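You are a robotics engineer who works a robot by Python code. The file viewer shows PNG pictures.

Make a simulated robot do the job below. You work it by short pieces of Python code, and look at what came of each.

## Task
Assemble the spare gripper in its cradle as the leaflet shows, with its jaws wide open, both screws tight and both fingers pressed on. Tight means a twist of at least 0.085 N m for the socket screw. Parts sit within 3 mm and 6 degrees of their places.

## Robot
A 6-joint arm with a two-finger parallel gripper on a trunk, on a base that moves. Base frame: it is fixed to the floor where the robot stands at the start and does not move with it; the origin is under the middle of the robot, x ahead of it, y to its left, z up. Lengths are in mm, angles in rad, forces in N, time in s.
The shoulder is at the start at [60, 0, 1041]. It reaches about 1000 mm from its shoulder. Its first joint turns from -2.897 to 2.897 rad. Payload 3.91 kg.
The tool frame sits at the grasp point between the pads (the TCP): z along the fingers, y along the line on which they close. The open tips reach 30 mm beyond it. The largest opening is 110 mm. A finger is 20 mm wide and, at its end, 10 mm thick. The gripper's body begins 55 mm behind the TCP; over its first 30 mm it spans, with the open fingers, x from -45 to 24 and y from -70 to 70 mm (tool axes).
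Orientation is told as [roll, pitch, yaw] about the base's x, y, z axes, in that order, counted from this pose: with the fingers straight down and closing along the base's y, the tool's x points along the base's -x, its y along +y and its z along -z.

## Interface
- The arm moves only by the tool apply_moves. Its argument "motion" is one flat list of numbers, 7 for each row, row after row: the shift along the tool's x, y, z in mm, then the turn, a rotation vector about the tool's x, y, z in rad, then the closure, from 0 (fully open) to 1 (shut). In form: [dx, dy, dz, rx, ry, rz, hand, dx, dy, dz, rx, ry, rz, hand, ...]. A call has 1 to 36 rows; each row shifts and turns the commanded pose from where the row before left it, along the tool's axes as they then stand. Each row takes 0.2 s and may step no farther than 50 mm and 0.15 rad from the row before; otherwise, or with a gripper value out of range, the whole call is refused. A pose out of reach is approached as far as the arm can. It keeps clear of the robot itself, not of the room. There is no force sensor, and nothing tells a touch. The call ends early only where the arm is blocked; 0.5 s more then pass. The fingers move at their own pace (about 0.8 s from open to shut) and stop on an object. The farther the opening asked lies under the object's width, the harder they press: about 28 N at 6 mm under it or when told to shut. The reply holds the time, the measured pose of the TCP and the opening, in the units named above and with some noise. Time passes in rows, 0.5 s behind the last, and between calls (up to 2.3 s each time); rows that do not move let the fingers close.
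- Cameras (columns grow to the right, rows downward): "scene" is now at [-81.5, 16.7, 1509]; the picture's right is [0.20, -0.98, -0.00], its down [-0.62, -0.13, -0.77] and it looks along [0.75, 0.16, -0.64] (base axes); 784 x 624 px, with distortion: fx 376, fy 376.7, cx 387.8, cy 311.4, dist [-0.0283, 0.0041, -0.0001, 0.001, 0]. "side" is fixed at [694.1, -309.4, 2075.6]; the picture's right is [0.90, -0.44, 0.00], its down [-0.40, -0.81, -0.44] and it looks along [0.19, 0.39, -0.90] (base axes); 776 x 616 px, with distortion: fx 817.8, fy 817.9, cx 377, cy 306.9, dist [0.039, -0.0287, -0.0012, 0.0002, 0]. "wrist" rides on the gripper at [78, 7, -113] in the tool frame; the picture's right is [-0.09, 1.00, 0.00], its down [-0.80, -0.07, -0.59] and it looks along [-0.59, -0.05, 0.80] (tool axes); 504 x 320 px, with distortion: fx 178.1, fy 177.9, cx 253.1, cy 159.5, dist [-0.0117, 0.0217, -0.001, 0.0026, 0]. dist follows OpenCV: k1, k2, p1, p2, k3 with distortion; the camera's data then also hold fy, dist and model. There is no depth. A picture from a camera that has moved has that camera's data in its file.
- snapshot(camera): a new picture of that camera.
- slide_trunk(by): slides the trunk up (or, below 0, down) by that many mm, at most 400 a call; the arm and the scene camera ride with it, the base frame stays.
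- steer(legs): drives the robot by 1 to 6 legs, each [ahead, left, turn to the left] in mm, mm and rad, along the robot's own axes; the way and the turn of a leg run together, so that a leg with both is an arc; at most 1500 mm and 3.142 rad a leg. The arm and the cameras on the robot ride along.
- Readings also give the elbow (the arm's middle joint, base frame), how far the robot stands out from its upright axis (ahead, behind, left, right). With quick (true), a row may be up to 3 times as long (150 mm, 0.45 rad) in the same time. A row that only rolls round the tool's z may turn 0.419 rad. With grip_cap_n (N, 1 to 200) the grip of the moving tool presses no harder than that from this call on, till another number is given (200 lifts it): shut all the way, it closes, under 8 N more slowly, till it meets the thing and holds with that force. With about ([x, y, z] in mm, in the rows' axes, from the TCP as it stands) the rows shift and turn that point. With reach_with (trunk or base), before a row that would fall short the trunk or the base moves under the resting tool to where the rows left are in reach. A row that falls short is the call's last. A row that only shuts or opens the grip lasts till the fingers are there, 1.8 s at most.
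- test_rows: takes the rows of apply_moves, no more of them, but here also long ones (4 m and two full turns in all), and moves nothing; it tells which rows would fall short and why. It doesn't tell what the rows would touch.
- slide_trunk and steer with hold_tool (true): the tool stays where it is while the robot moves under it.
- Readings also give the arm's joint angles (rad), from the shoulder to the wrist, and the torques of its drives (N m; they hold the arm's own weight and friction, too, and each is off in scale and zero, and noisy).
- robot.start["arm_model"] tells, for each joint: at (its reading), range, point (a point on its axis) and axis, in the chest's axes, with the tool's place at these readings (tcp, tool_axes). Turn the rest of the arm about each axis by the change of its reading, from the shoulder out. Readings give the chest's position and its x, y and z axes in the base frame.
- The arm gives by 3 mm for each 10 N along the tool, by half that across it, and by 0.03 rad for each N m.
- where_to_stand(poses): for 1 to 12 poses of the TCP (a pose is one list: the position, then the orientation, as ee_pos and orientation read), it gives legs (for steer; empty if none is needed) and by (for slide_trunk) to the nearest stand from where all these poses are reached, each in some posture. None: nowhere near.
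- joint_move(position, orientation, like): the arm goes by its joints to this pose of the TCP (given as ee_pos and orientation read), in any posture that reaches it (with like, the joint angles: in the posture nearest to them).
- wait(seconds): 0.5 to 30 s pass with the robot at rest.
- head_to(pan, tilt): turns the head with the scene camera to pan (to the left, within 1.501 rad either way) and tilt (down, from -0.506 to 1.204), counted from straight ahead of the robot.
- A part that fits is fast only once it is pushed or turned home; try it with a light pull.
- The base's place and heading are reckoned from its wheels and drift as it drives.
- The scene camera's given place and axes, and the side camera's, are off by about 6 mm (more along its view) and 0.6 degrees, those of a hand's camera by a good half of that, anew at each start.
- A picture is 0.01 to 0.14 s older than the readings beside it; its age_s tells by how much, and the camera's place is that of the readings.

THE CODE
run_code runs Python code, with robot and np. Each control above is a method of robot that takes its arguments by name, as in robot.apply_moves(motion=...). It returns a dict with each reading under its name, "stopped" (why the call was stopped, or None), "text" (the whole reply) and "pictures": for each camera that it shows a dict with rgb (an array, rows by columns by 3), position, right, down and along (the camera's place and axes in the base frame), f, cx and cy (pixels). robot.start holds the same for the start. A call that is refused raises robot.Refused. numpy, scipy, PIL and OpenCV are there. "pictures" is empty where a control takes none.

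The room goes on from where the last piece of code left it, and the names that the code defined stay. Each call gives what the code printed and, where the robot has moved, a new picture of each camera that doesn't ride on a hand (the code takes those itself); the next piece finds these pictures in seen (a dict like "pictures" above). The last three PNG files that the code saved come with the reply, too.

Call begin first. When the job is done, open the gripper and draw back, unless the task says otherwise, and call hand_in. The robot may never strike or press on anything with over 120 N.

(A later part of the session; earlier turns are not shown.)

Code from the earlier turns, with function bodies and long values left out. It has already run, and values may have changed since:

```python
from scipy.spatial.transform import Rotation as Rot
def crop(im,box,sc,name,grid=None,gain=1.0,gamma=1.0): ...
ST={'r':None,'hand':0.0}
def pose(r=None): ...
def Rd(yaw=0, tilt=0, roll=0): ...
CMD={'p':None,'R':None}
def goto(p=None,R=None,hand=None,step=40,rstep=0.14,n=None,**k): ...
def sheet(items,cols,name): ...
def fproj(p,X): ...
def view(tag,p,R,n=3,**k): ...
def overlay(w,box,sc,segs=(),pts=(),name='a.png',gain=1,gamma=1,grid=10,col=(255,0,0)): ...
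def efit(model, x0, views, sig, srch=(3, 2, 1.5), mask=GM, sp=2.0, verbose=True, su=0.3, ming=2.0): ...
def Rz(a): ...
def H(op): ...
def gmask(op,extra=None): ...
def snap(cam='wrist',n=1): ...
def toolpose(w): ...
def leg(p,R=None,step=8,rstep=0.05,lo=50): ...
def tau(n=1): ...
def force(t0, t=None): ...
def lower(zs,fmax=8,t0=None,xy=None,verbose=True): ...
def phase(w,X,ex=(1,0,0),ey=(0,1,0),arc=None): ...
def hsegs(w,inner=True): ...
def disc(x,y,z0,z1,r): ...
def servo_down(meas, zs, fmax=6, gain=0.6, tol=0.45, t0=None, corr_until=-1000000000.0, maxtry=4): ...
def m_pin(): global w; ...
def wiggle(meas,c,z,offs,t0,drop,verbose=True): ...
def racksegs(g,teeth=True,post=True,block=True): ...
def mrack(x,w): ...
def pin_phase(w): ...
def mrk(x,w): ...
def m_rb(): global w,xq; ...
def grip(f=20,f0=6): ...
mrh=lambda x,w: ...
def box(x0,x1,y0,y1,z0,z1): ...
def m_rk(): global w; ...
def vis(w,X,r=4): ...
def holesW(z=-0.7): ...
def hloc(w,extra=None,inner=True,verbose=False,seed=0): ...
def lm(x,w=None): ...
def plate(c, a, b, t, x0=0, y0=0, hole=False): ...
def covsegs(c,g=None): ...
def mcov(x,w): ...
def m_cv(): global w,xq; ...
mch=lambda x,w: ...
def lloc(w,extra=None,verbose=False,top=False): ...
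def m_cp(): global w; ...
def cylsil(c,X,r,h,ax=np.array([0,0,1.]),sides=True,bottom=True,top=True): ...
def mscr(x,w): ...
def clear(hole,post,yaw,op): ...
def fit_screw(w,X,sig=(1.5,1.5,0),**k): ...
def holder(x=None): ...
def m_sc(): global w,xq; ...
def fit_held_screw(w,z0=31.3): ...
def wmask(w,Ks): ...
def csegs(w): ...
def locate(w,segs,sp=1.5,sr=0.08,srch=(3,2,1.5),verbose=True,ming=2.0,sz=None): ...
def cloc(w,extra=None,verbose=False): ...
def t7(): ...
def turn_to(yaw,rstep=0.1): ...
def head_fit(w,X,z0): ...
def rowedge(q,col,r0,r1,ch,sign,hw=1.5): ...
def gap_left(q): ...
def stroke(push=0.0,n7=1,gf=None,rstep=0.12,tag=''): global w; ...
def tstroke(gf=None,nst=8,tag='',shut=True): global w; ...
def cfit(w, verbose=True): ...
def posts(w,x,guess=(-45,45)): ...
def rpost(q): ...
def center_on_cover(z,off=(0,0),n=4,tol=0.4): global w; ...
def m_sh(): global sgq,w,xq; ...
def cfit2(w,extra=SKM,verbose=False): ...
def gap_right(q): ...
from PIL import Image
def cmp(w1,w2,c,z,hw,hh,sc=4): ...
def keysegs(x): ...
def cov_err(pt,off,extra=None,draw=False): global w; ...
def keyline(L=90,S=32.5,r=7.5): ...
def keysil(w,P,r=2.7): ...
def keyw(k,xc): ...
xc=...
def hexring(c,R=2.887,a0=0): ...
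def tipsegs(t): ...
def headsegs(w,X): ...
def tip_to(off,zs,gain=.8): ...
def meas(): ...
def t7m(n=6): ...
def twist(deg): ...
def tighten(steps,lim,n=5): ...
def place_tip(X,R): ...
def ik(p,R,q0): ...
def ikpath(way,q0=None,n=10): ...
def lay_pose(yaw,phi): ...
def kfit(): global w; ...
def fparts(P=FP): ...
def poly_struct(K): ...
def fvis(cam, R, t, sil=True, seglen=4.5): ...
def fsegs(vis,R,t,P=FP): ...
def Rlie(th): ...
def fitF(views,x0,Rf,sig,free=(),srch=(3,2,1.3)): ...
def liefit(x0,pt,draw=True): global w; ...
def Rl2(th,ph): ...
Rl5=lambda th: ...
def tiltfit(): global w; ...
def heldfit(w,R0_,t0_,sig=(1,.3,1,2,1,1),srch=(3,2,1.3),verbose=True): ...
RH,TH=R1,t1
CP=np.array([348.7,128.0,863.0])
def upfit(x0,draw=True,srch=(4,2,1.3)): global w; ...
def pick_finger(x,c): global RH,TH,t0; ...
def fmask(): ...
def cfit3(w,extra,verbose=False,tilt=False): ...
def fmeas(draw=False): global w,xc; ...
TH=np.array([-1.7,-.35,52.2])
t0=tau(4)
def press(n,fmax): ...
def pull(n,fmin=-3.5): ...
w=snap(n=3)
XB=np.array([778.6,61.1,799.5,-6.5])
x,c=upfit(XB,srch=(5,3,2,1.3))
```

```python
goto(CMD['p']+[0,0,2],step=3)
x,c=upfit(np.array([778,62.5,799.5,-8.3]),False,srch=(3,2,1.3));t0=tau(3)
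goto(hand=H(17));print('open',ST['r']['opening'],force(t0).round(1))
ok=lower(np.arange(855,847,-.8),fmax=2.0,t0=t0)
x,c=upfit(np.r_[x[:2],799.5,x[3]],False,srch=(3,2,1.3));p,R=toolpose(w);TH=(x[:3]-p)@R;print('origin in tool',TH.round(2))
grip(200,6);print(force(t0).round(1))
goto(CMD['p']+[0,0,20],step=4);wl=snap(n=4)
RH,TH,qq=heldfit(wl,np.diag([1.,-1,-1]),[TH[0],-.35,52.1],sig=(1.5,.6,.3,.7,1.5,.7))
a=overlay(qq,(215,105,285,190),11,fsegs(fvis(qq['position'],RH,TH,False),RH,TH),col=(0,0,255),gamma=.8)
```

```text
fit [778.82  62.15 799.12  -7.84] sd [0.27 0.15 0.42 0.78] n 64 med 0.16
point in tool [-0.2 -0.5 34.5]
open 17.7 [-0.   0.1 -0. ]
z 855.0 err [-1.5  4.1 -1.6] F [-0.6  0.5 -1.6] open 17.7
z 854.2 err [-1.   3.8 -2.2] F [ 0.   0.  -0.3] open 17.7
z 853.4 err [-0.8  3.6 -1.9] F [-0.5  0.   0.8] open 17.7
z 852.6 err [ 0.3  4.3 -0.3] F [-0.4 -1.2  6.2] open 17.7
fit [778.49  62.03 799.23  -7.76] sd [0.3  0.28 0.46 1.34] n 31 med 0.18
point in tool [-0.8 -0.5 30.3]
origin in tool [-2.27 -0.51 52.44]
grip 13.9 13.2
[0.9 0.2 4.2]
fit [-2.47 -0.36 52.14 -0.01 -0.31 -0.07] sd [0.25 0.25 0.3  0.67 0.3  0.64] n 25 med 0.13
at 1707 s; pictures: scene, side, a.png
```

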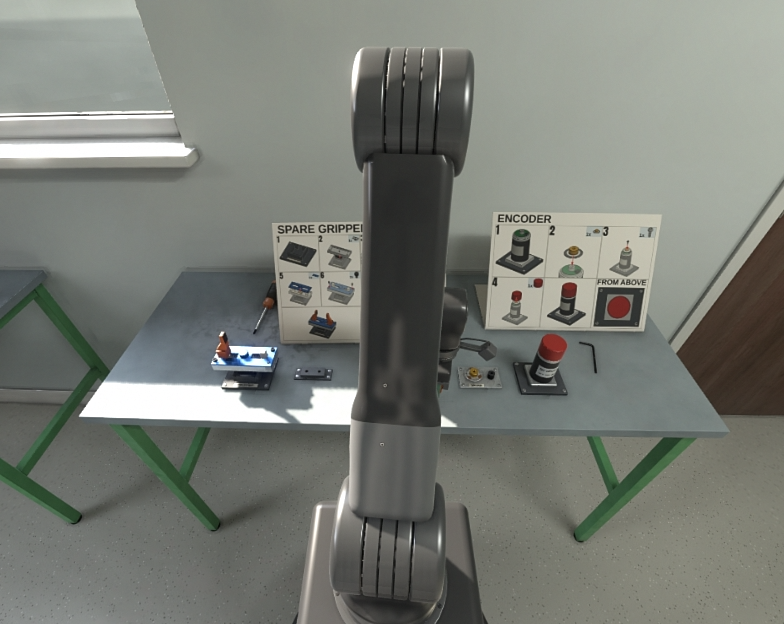

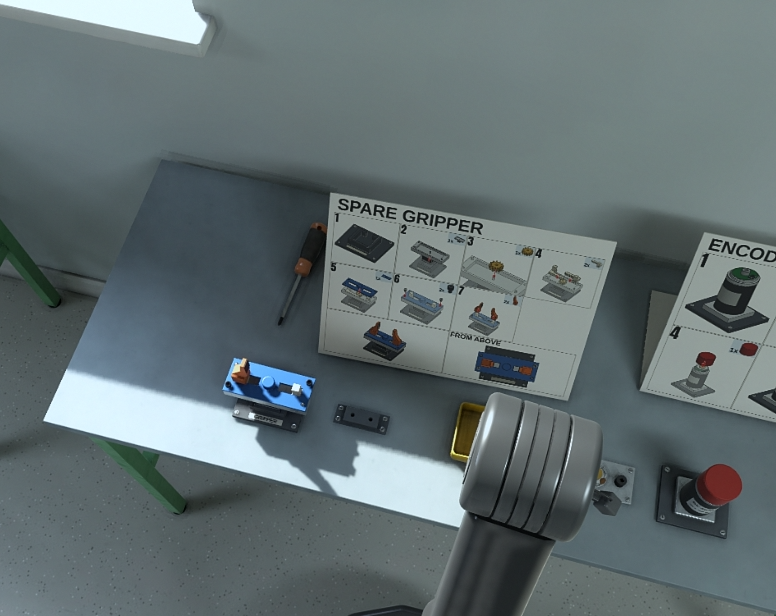

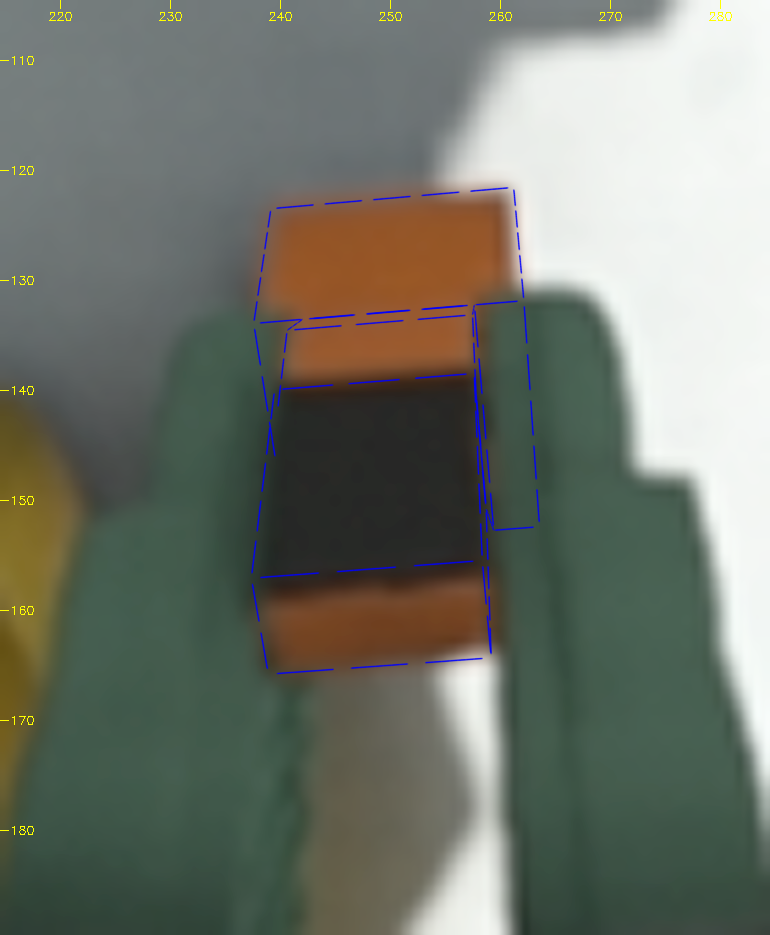

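```python
IMS=[]
leg([760,60,950],Rd(70),step=10,lo=12)
leg([600,90,955],Rd(-10),step=12,rstep=.09,lo=12)
leg([480,120,955],Rd(-90.5),step=12,rstep=.09,lo=12)
leg([410,124,948],step=8,lo=12)
SD=1;OBS=[K+CP+[-46.3,0,2] for K in fparts()]
TH=np.array([-2.4,-.3,52.15])
e=fmeas(True);print(e.round(2),xc.round(2),posts(w,xc[:4],(46,)))
R2,t2,qq=heldfit(w,RH,TH,sig=(1.5,.6,.3,.7,1.5,.7))
```

```text
[760.  60. 950.] open 13.2 tq [0.09, -14.67, 0.37, -5.03, -0.49, 0.14, -0.2] t 1708.6
[600.  90. 955.] open 13.2 tq [0.8, -16.31, 0.37, -5.64, -0.51, 0.07, -0.19] t 1712.3
[480. 120. 955.] open 13.2 tq [0.65, -20.47, 0.37, -6.14, -0.6, -0.02, -0.17] t 1716.4
[410. 124. 948.] open 13.2 tq [0.75, -21.8, 0.33, -6.83, -0.6, 0.13, -0.19] t 1718.7
[16.2   2.05 12.28] [349.76 127.34 863.85  -0.21   0.     0.  ] [array([45.94, -0.03])]
fit [-2.02 -0.14 52.16  0.05  0.37  0.05] sd [0.25 0.21 0.3  0.66 0.3  0.64] n 25 med 0.04
at 1719 s; pictures: scene, side, a.png
```

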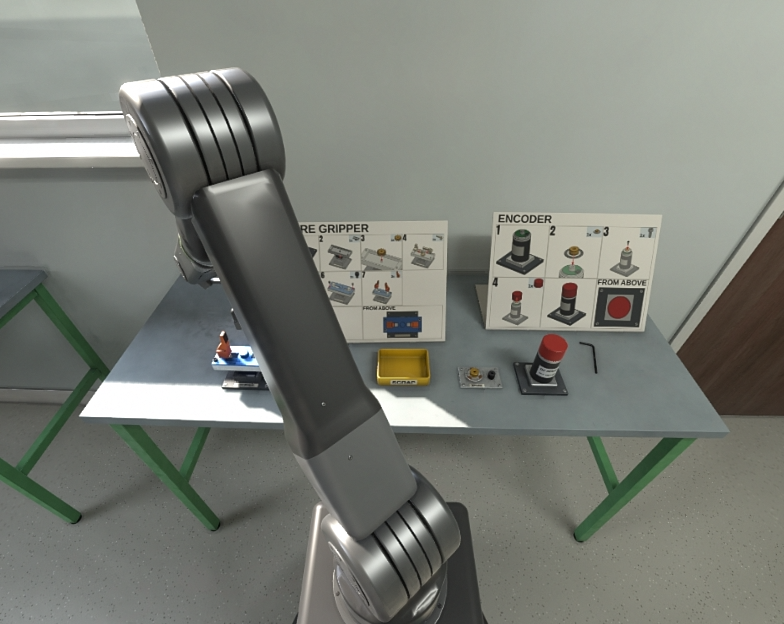

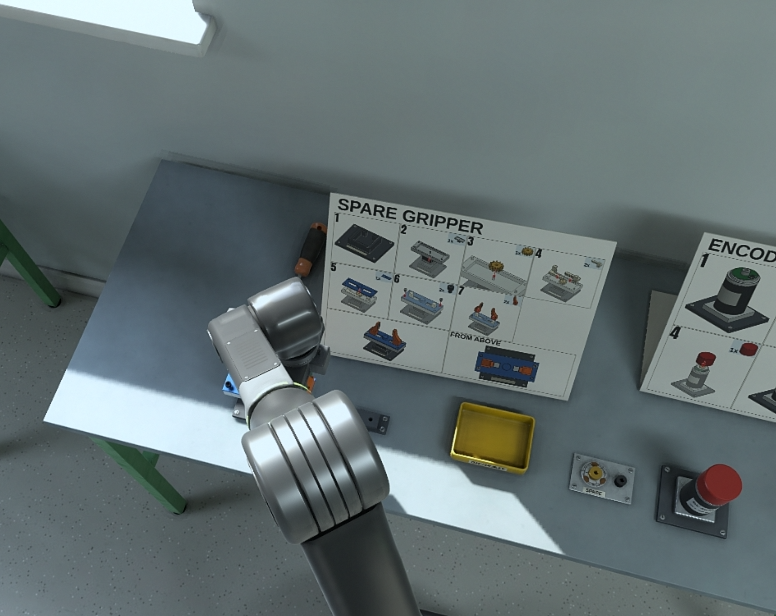

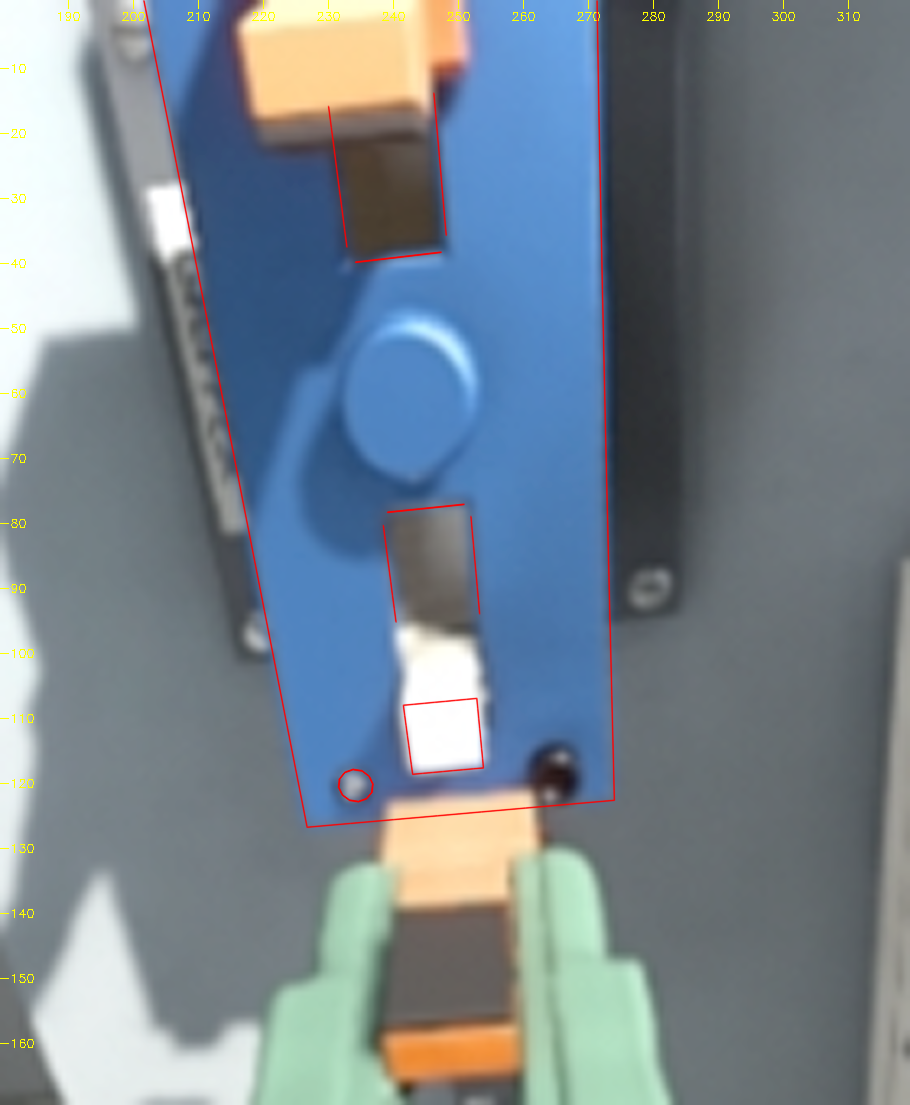

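```python
PX=45.9;TH=np.array([-2.25,-.25,52.15])
for z in(945,940,937):
    goto([CMD['p'][0]-.9*e[0],CMD['p'][1]-.9*e[1],z],step=4);e=fmeas();print(z,e.round(2),xc.round(2))
t0=tau(4)
ok=servo_down(fmeas,[935.5,934.5,933.5,932.5,931.5,930.5,929.5,928,926,924,922,920.5,919.5,918.5,917.5,916.5],fmax=4.5,tol=.4,t0=t0,corr_until=0.3,maxtry=3)
print(ok,pose()[0]);e=fmeas(True)
```

```text
945 [ 3.4  -1.62 10.25] [349.5  128.17 863.31  -0.34   0.     0.  ]
940 [0.31 0.04 5.28] [348.99 128.54 862.86  -0.25   0.     0.  ]
937 [ 0.25 -0.16  2.07] [349.37 127.72 863.45  -0.27   0.     0.  ]
cmd [391.9 123.6 935.5] e [ 0.1  -0.27  0.22] F [ 0.1 -0.3  0.8] op 13.2 k 0
cmd [391.9 123.6 934.5] e [ 0.16  0.41 -0.35] F [-0.1 -0.1  0.2] op 13.2 k 0
cmd [391.9 123.6 933.5] e [ 0.14  0.32 -1.21] F [ 0.6 -0.4  3.6] op 13.2 k 0
cmd [391.9 123.6 932.5] e [ 0.18  0.19 -1.36] F [ 0.5 -0.4  6.2] op 13.2 k 0
False [391.825 127.918 933.3  ]
at 1724 s; pictures: scene, side, a.png
```

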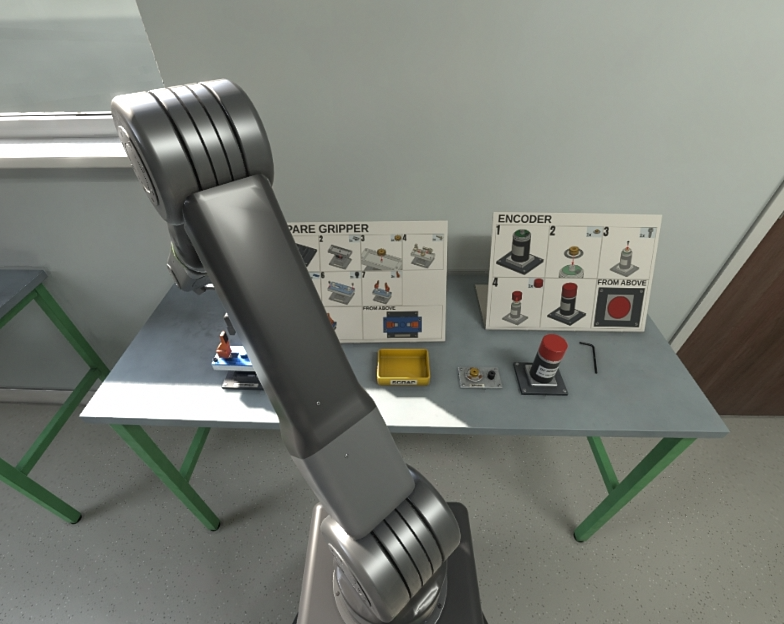

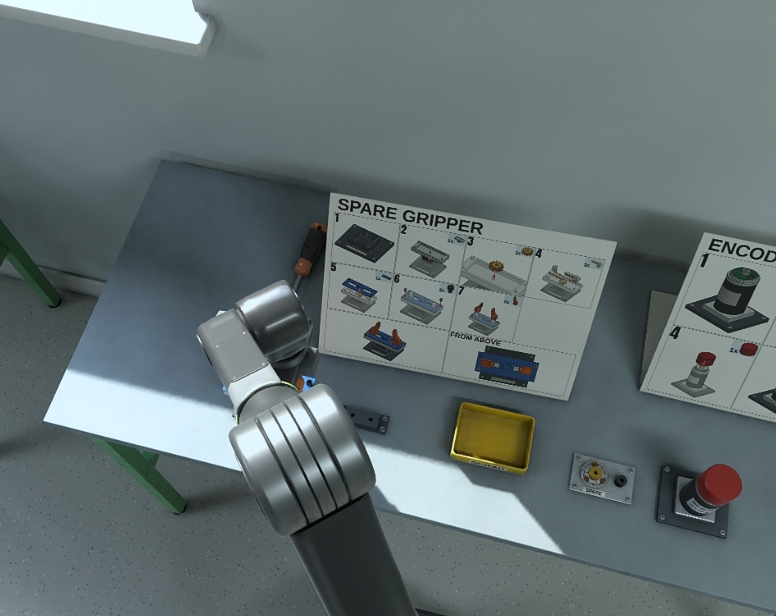

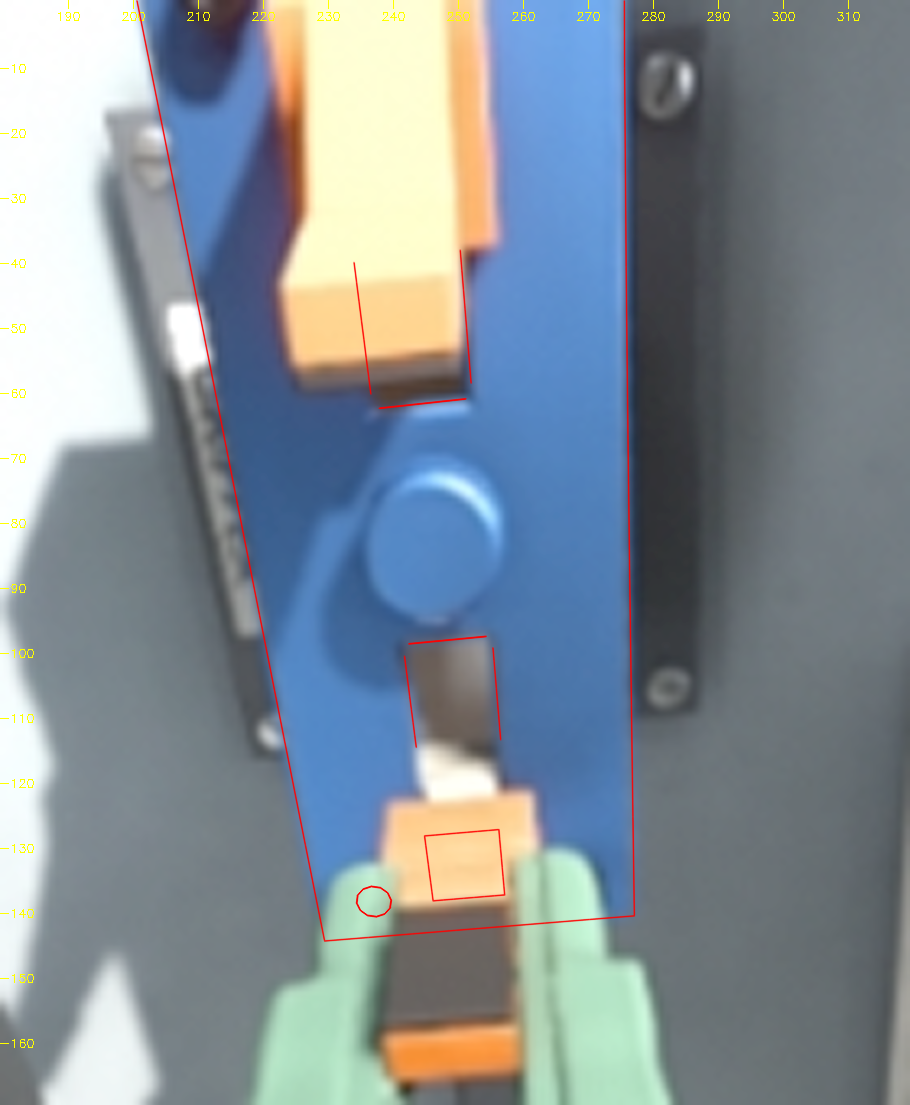

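```python
c=CMD['p'].copy()
ok=wiggle(fmeas,c,933.0,[(0,-.8),(-.8,-.6),(-1,0),(-.8,.6),(0,.9),(.9,.6),(1,0),(.8,-.8)],t0,-1.9)
print(ok,pose()[0])
```

```text
off (0, -0.8) e [-0.96 -0.91 -3.35] F [ 0.  -0.1  0.8]
True [389.583 126.383 928.7  ]
at 1725 s; pictures: scene, side
```

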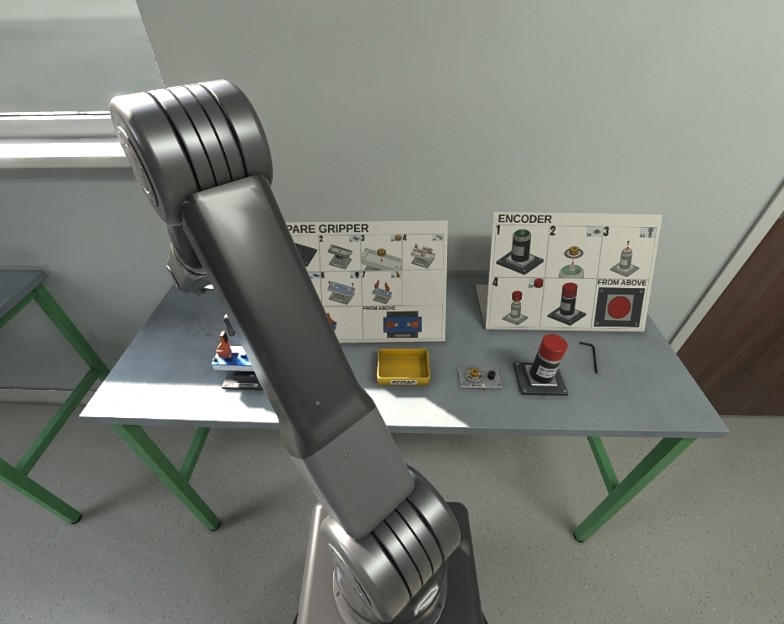

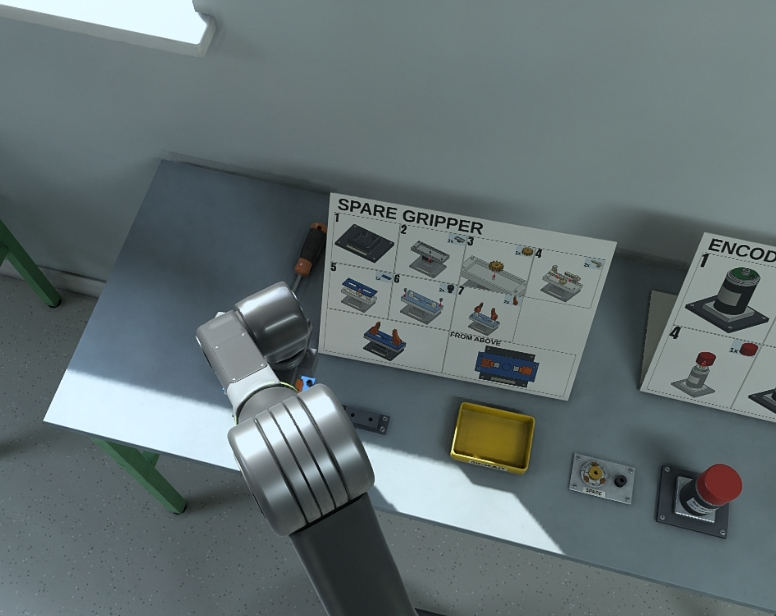

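```python
goto(CMD['p']+[.5,.3,-2],step=3)
ok=servo_down(fmeas,[929,927,925,923,921.5,920.5,919.7,919,918.3,917.6,916.9,916.2],fmax=1.5,tol=.4,t0=t0,corr_until=100)
print(ok,pose()[0]);zb=CMD['p'][2]
pull(5)
```

```text
cmd [392.4 123.1 929. ] e [ 0.21  0.46 -6.68] F [-0.1  0.  -0.2] op 13.2 k 0
cmd [392.4 123.1 927. ] e [ 0.23 -0.41 -8.31] F [-0.1  0.1  0.4] op 13.2 k 0
cmd [392.4 123.1 925. ] e [ -0.6    0.19 -10.67] F [ 0.2 -0.1 -0.3] op 13.2 k 0
cmd [392.4 123.1 923. ] e [ -0.89   0.08 -12.45] F [-0.1  0.1  0. ] op 13.2 k 0
cmd [392.4 123.1 921.5] e [ -0.91   0.31 -13.84] F [-0.1  0.1 -0.3] op 13.2 k 0
cmd [392.4 123.1 920.5] e [ -0.89   0.26 -13.91] F [-0.1  0.5 -0.8] op 13.2 k 0
cmd [392.4 123.1 919.7] e [ -1.13   0.07 -14.69] F [0.1 0.2 0.2] op 13.2 k 0
cmd [392.4 123.1 919. ] e [  1.97  -0.16 -14.71] F [-0.2  0.3 -0.2] op 13.2 k 0
cmd [392.4 123.1 918.3] e [  0.07  -0.25 -15.82] F [-0.3  0.7 -0.7] op 13.2 k 0
cmd [392.4 123.1 917.6] e [  0.05  -0.26 -15.92] F [ 0.2 -0.1  3.3] op 13.2 k 0
False [391.059 126.202 916.8  ]
918.4 e [  0.02  -0.34 -15.83] F [-0.1  0.6  0. ] tcp z 916.9 tilt [-0.15  0.6 ] cover z 862.1
919.2 e [  0.    -0.46 -15.93] F [-0.1  0.2  0.1] tcp z 916.9 tilt [-0.31  0.6 ] cover z 862.1
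920.0 e [  0.69  -0.6  -15.47] F [-0.3  0.2 -0. ] tcp z 917.4 tilt [-0.96  0.59] cover z 863.1
920.8 e [ -0.12  -0.85 -13.31] F [-0.1  0.1  0. ] tcp z 920.0 tilt [-1.23  0.43] cover z 863.7
921.6 e [ -0.16  -0.78 -13.56] F [-0.2  0.2 -0.2] tcp z 920.0 tilt [-1.1   0.45] cover z 863.7
at 1737 s; pictures: scene, side
```

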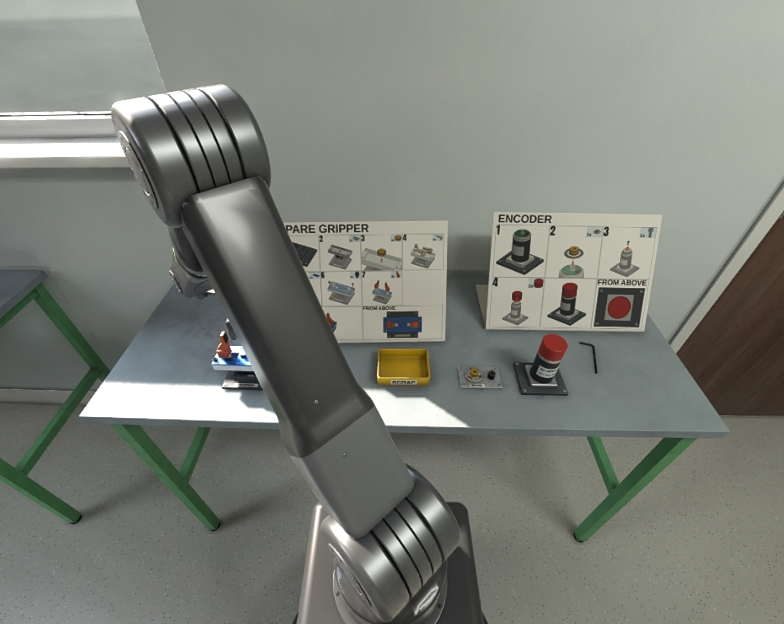

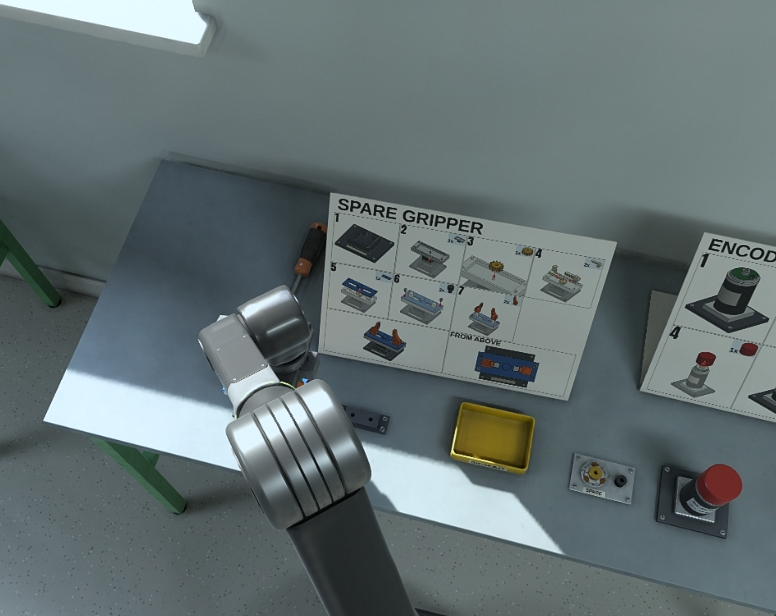

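```python
goto([CMD['p'][0],CMD['p'][1]+.3,917.5],step=2);print(fmeas().round(2),force(t0).round(1))
for z in(915,912,910,908,906,904,902):
    goto([CMD['p'][0],CMD['p'][1],z],step=2);e=fmeas();f=force(t0,tau(2));xt=cfit3(w,fmask(),tilt=True)[0]
    print(z,'e',e.round(2),'F',f.round(1),'tcp z',pose()[0][2].round(1),'tilt',xt[4:6].round(2),'op',ST['r']['opening'])
    if f[2]>34 or abs(xt[5])>3: break
goto([CMD['p'][0],CMD['p'][1],917.5],step=2);print(fmeas(True).round(2),force(t0).round(1),pose()[0])
pull(6,-3)
```

```text
[  0.31   0.11 -15.68] [-0.4 -0.7  4.3]
915 e [  0.12   0.21 -15.48] F [ 0.4 -2.6 10.3] tcp z 917.4 tilt [-0.92  0.7 ] op 13.2
912 e [  0.08   0.23 -15.72] F [ 1.3 -3.5 19.6] tcp z 917.3 tilt [-0.92  0.98] op 13.2
910 e [  0.02   0.18 -15.76] F [ 2.4 -1.2 21.2] tcp z 917.3 tilt [-0.72  0.99] op 13.2
908 e [ -0.01   0.11 -16.04] F [ 2.3 -1.2 25.3] tcp z 917.1 tilt [-0.81  1.01] op 13.2
906 e [ -0.08   0.18 -16.25] F [ 2.3 -3.9 33.3] tcp z 916.1 tilt [-0.54  1.19] op 13.2
904 e [ -0.18   0.16 -16.38] F [ 3.5 -4.2 37.3] tcp z 916.1 tilt [-0.94  1.24] op 13.2
[ -0.22   0.25 -15.61] [-0.4  0.8  1.8] [392.663 126.791 917.2  ]
918.3 e [ -0.2    0.06 -15.64] F [0.2 0.3 4.7] tcp z 917.2 tilt [-0.02  0.39] cover z 862.6
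919.1 e [ -0.26   0.03 -15.67] F [0.1 0.5 4.5] tcp z 917.2 tilt [-0.15  0.27] cover z 862.6
919.9 e [  0.2   -0.06 -15.65] F [-1.4  0.6  2.4] tcp z 917.5 tilt [-0.95  0.35] cover z 862.6
920.7 e [  0.52  -0.4  -15.27] F [-0.2  0.4 -1. ] tcp z 917.9 tilt [-0.92  0.67] cover z 863.6
921.5 e [  0.37  -0.42 -14.37] F [ 0.8  0.5 -2.3] tcp z 917.7 tilt [-0.87  0.24] cover z 863.6
922.3 e [  0.25  -0.46 -14.37] F [-0.2  0.5 -3.8] tcp z 917.7 tilt [-0.72  0.21] cover z 863.6
at 1755 s; pictures: scene, side, a.png
```

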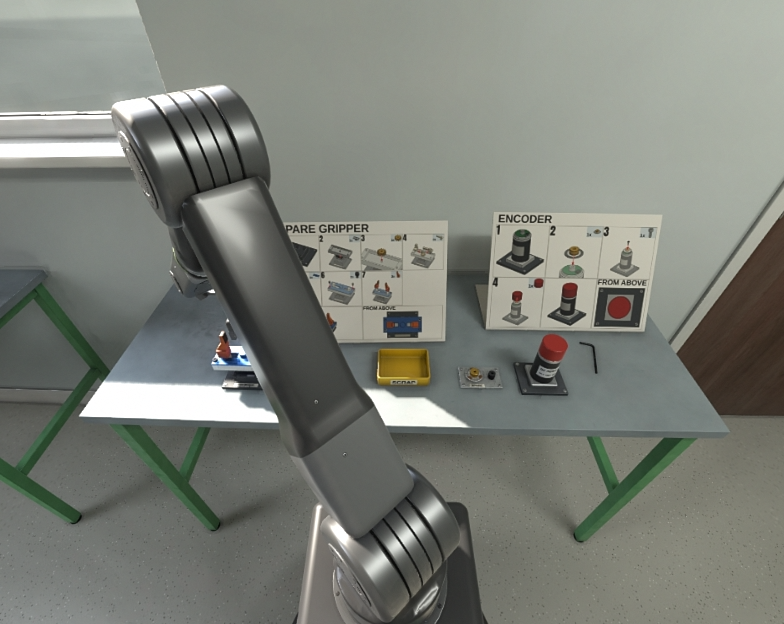

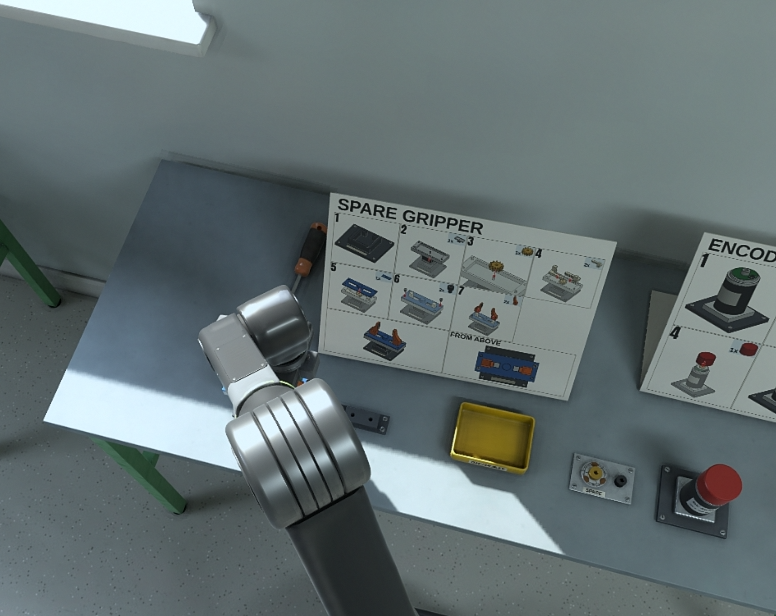

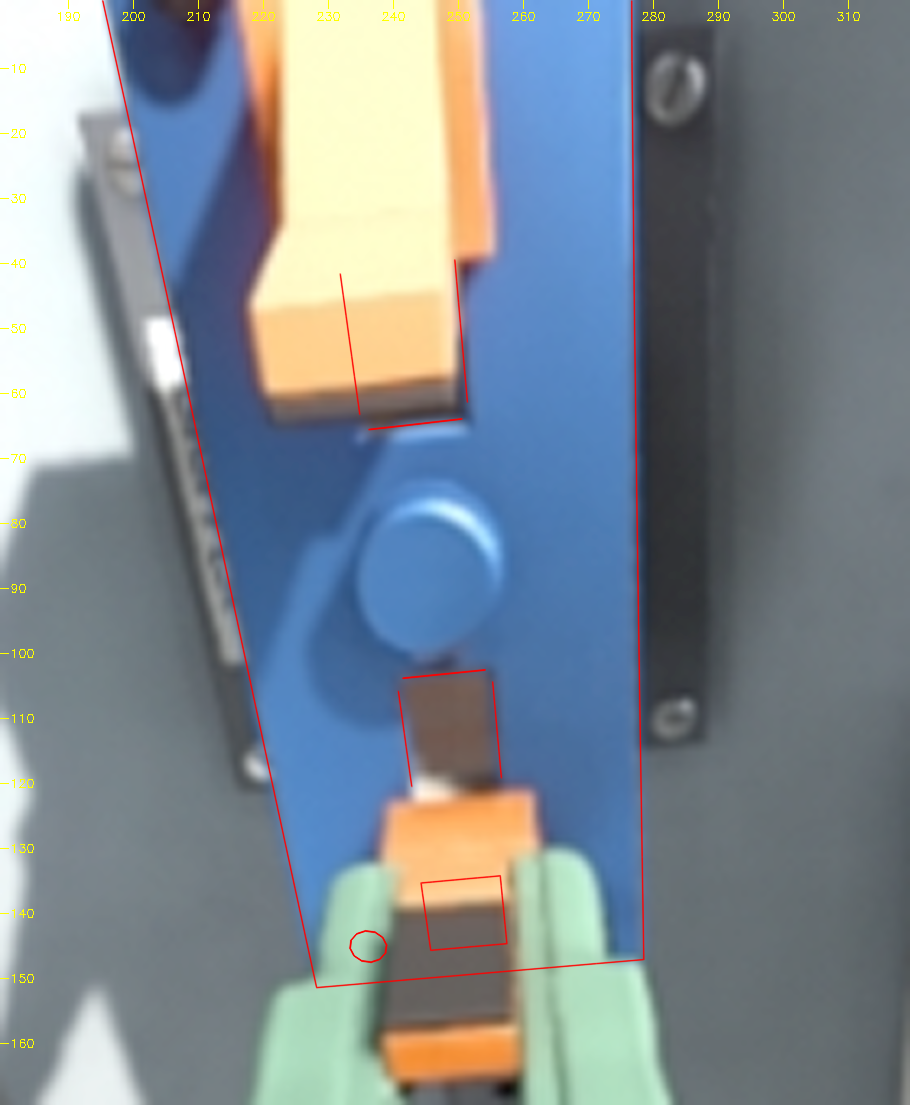

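```python
goto([CMD['p'][0],CMD['p'][1],919.8],step=2);print(fmeas().round(2),force(t0).round(1))
for k_ in range(4):
    goto(CMD['p']+[.5,0,0],step=2);f=force(t0,tau(2));print(fmeas().round(2),f.round(1))
    if f[0]<-2: break
goto(CMD['p']+[-.3,0,0],step=2)
goto(hand=H(30));goto(CMD['p']+[0,0,65],step=6)
FV=[]
goto([370,140,1000],Rd(-45),step=15,hand=H(100))
FV.append(view('f0',[349,150,985],Rd(0),step=15,n=5))
goto([349,40,1000],Rd(0,20),step=15)
FV.append(view('f1',[349,30,915],Rd(0,38),step=12,n=5))
sheet([np.array(Image.fromarray(q['rgb']).resize((980,622),Image.BICUBIC)) for q in FV],2,'a.png')
```

```text
[  0.12   0.25 -15.54] [-0.1  0.1 -0.8]
[  0.05   0.22 -15.5 ] [ 0.3 -0.3  0.3]
[  0.44   0.19 -15.47] [-1.4  0.4  2. ]
[  0.56   0.13 -15.52] [-1.3  0.7  2.3]
[  0.67   0.09 -15.82] [-2.6  0.9  2.3]
f0 cmd [349. 150. 985.] [ 0. -0.  0.] err [-1.9  4.2 -0.7] [-0.11 -0.23 -0.06] open 99.8 q [-0.757, 0.735, 0.0, 1.297, -0.003, 1.114, 0.791] t 1766.7
f1 cmd [349.  30. 915.] [ 0. 38.  0.] err [-1.2  5.  -2.7] [ 0.1   0.04 -0.14] open 99.8 q [-1.047, 0.705, 0.0, 2.04, -1.503, 0.578, 2.468] t 1772.0
at 1772 s; pictures: scene, side, a.png
```

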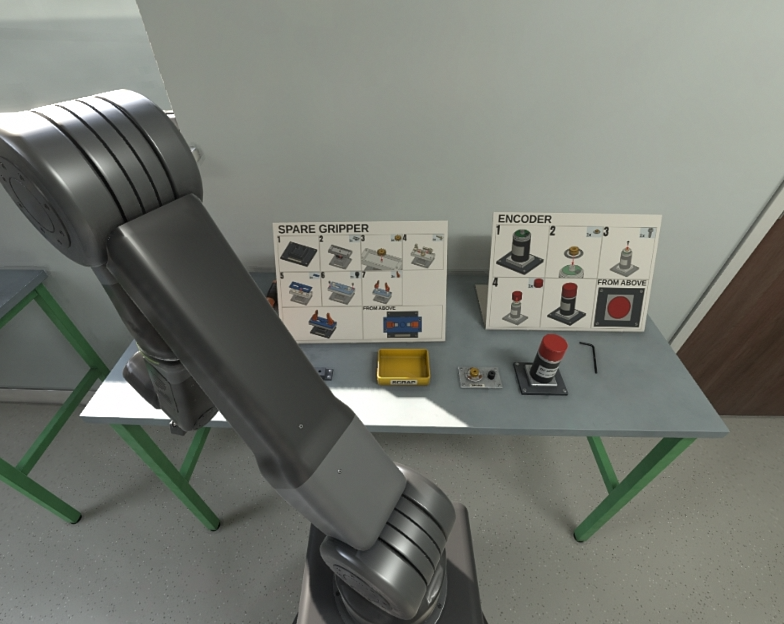

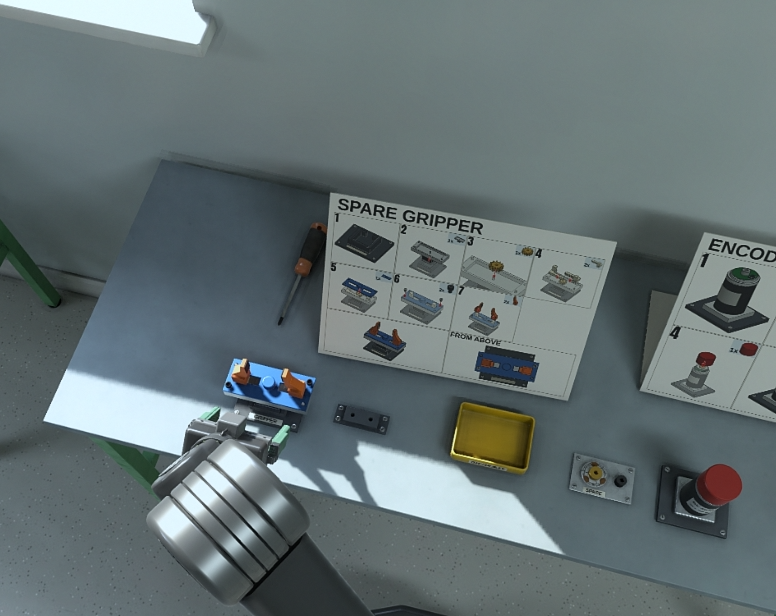

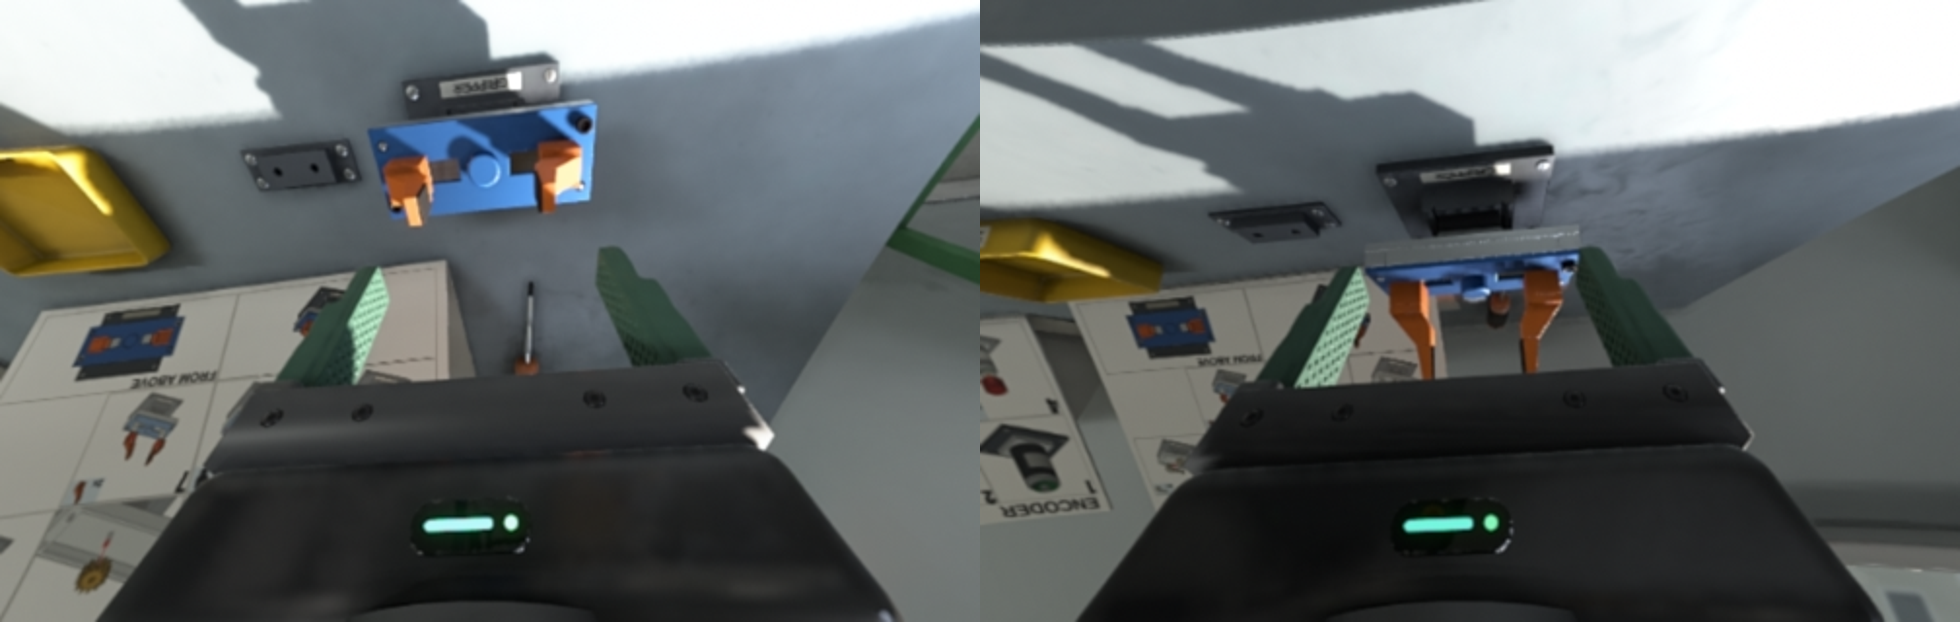

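```python
OBS=[K+CP+[-46.3,0,2] for K in fparts()]+[K@Rz(180).T+CP+[46.3,0,2] for K in fparts()]
ims=[]
for q in FV:
    xc,sg=cfit3(q,None,verbose=True,tilt=(q is FV[0]));q['mask']=gmask(q['open']);S=list(sg)
    for sd in(-1,1):
        Rf=Rz(xc[3]+(0 if sd<0 else 180));tf=xc[:3]+Rz(xc[3])@np.array([sd*46.3,0,2.2]);vis=fvis(q['position'],Rf,tf)
        m=lambda y,q_:fsegs(vis,Rot.from_rotvec(np.radians(y[3:6])).as_matrix()@Rf,tf+y[:3])
        y=efit(m,np.zeros(6),[q],[2,.7,1,2,2,2],srch=(2.5,1.5,1.2))
        S+=fsegs(fvis(q['position'],Rf,tf,False),Rf,tf)
    c=fproj(q,xc[:3]+[0,0,10])[0]
    ims.append(overlay(q,(c[0]-70,c[1]-60,c[0]+70,c[1]+45),7,S,name=None,col=(0,255,0),grid=None)[::-1,::-1].copy())
sheet(ims,2,'a.png')
sheet([crop(q['rgb'],(fproj(q,CP+[0,0,10])[0][0]-70,fproj(q,CP+[0,0,10])[0][1]-70,fproj(q,CP+[0,0,10])[0][0]+70,fproj(q,CP+[0,0,10])[0][1]+45),7,None,gamma=.7)[::-1,::-1].copy() for q in FV],2,'b.png')
sd_=snap('side',3)
sheet([crop(sd_['rgb'],(208,340,338,440),5,None),crop(sd_['rgb'],(445,322,575,422),5,None,gain=1.4),crop(sd_['rgb'],(325,290,455,390),5,None,gain=1.4)],3,'c.png')
```

```text
fit [348.82 126.67 863.96   0.6   -0.53  -0.36] sd [0.18 0.1  0.36 0.17 0.73 0.63] n 184 med 0.18
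fit [ 1.79  0.37 -0.29  0.35 -0.22 -1.49] sd [0.31 0.26 0.89 0.43 0.36 1.06] n 66 med 0.23
fit [-0.11 -0.27  0.31 -0.    0.18 -0.54] sd [0.29 0.25 0.89 0.44 0.3  1.05] n 57 med 0.16
fit [349.16 128.27 864.16   0.52   0.     0.  ] sd [0.27 0.9  0.36 0.41 0.   0.  ] n 126 med 0.18
fit [ 1.31 -0.29  0.06  2.61  0.75  0.71] sd [0.21 0.66 0.41 1.62 0.33 0.82] n 79 med 0.17
fit [ 0.2  -0.14 -0.82  0.72 -0.26 -0.58] sd [0.28 0.66 0.43 1.65 0.48 0.98] n 66 med 0.11
at 1772 s; pictures: a.png, b.png, c.png
```

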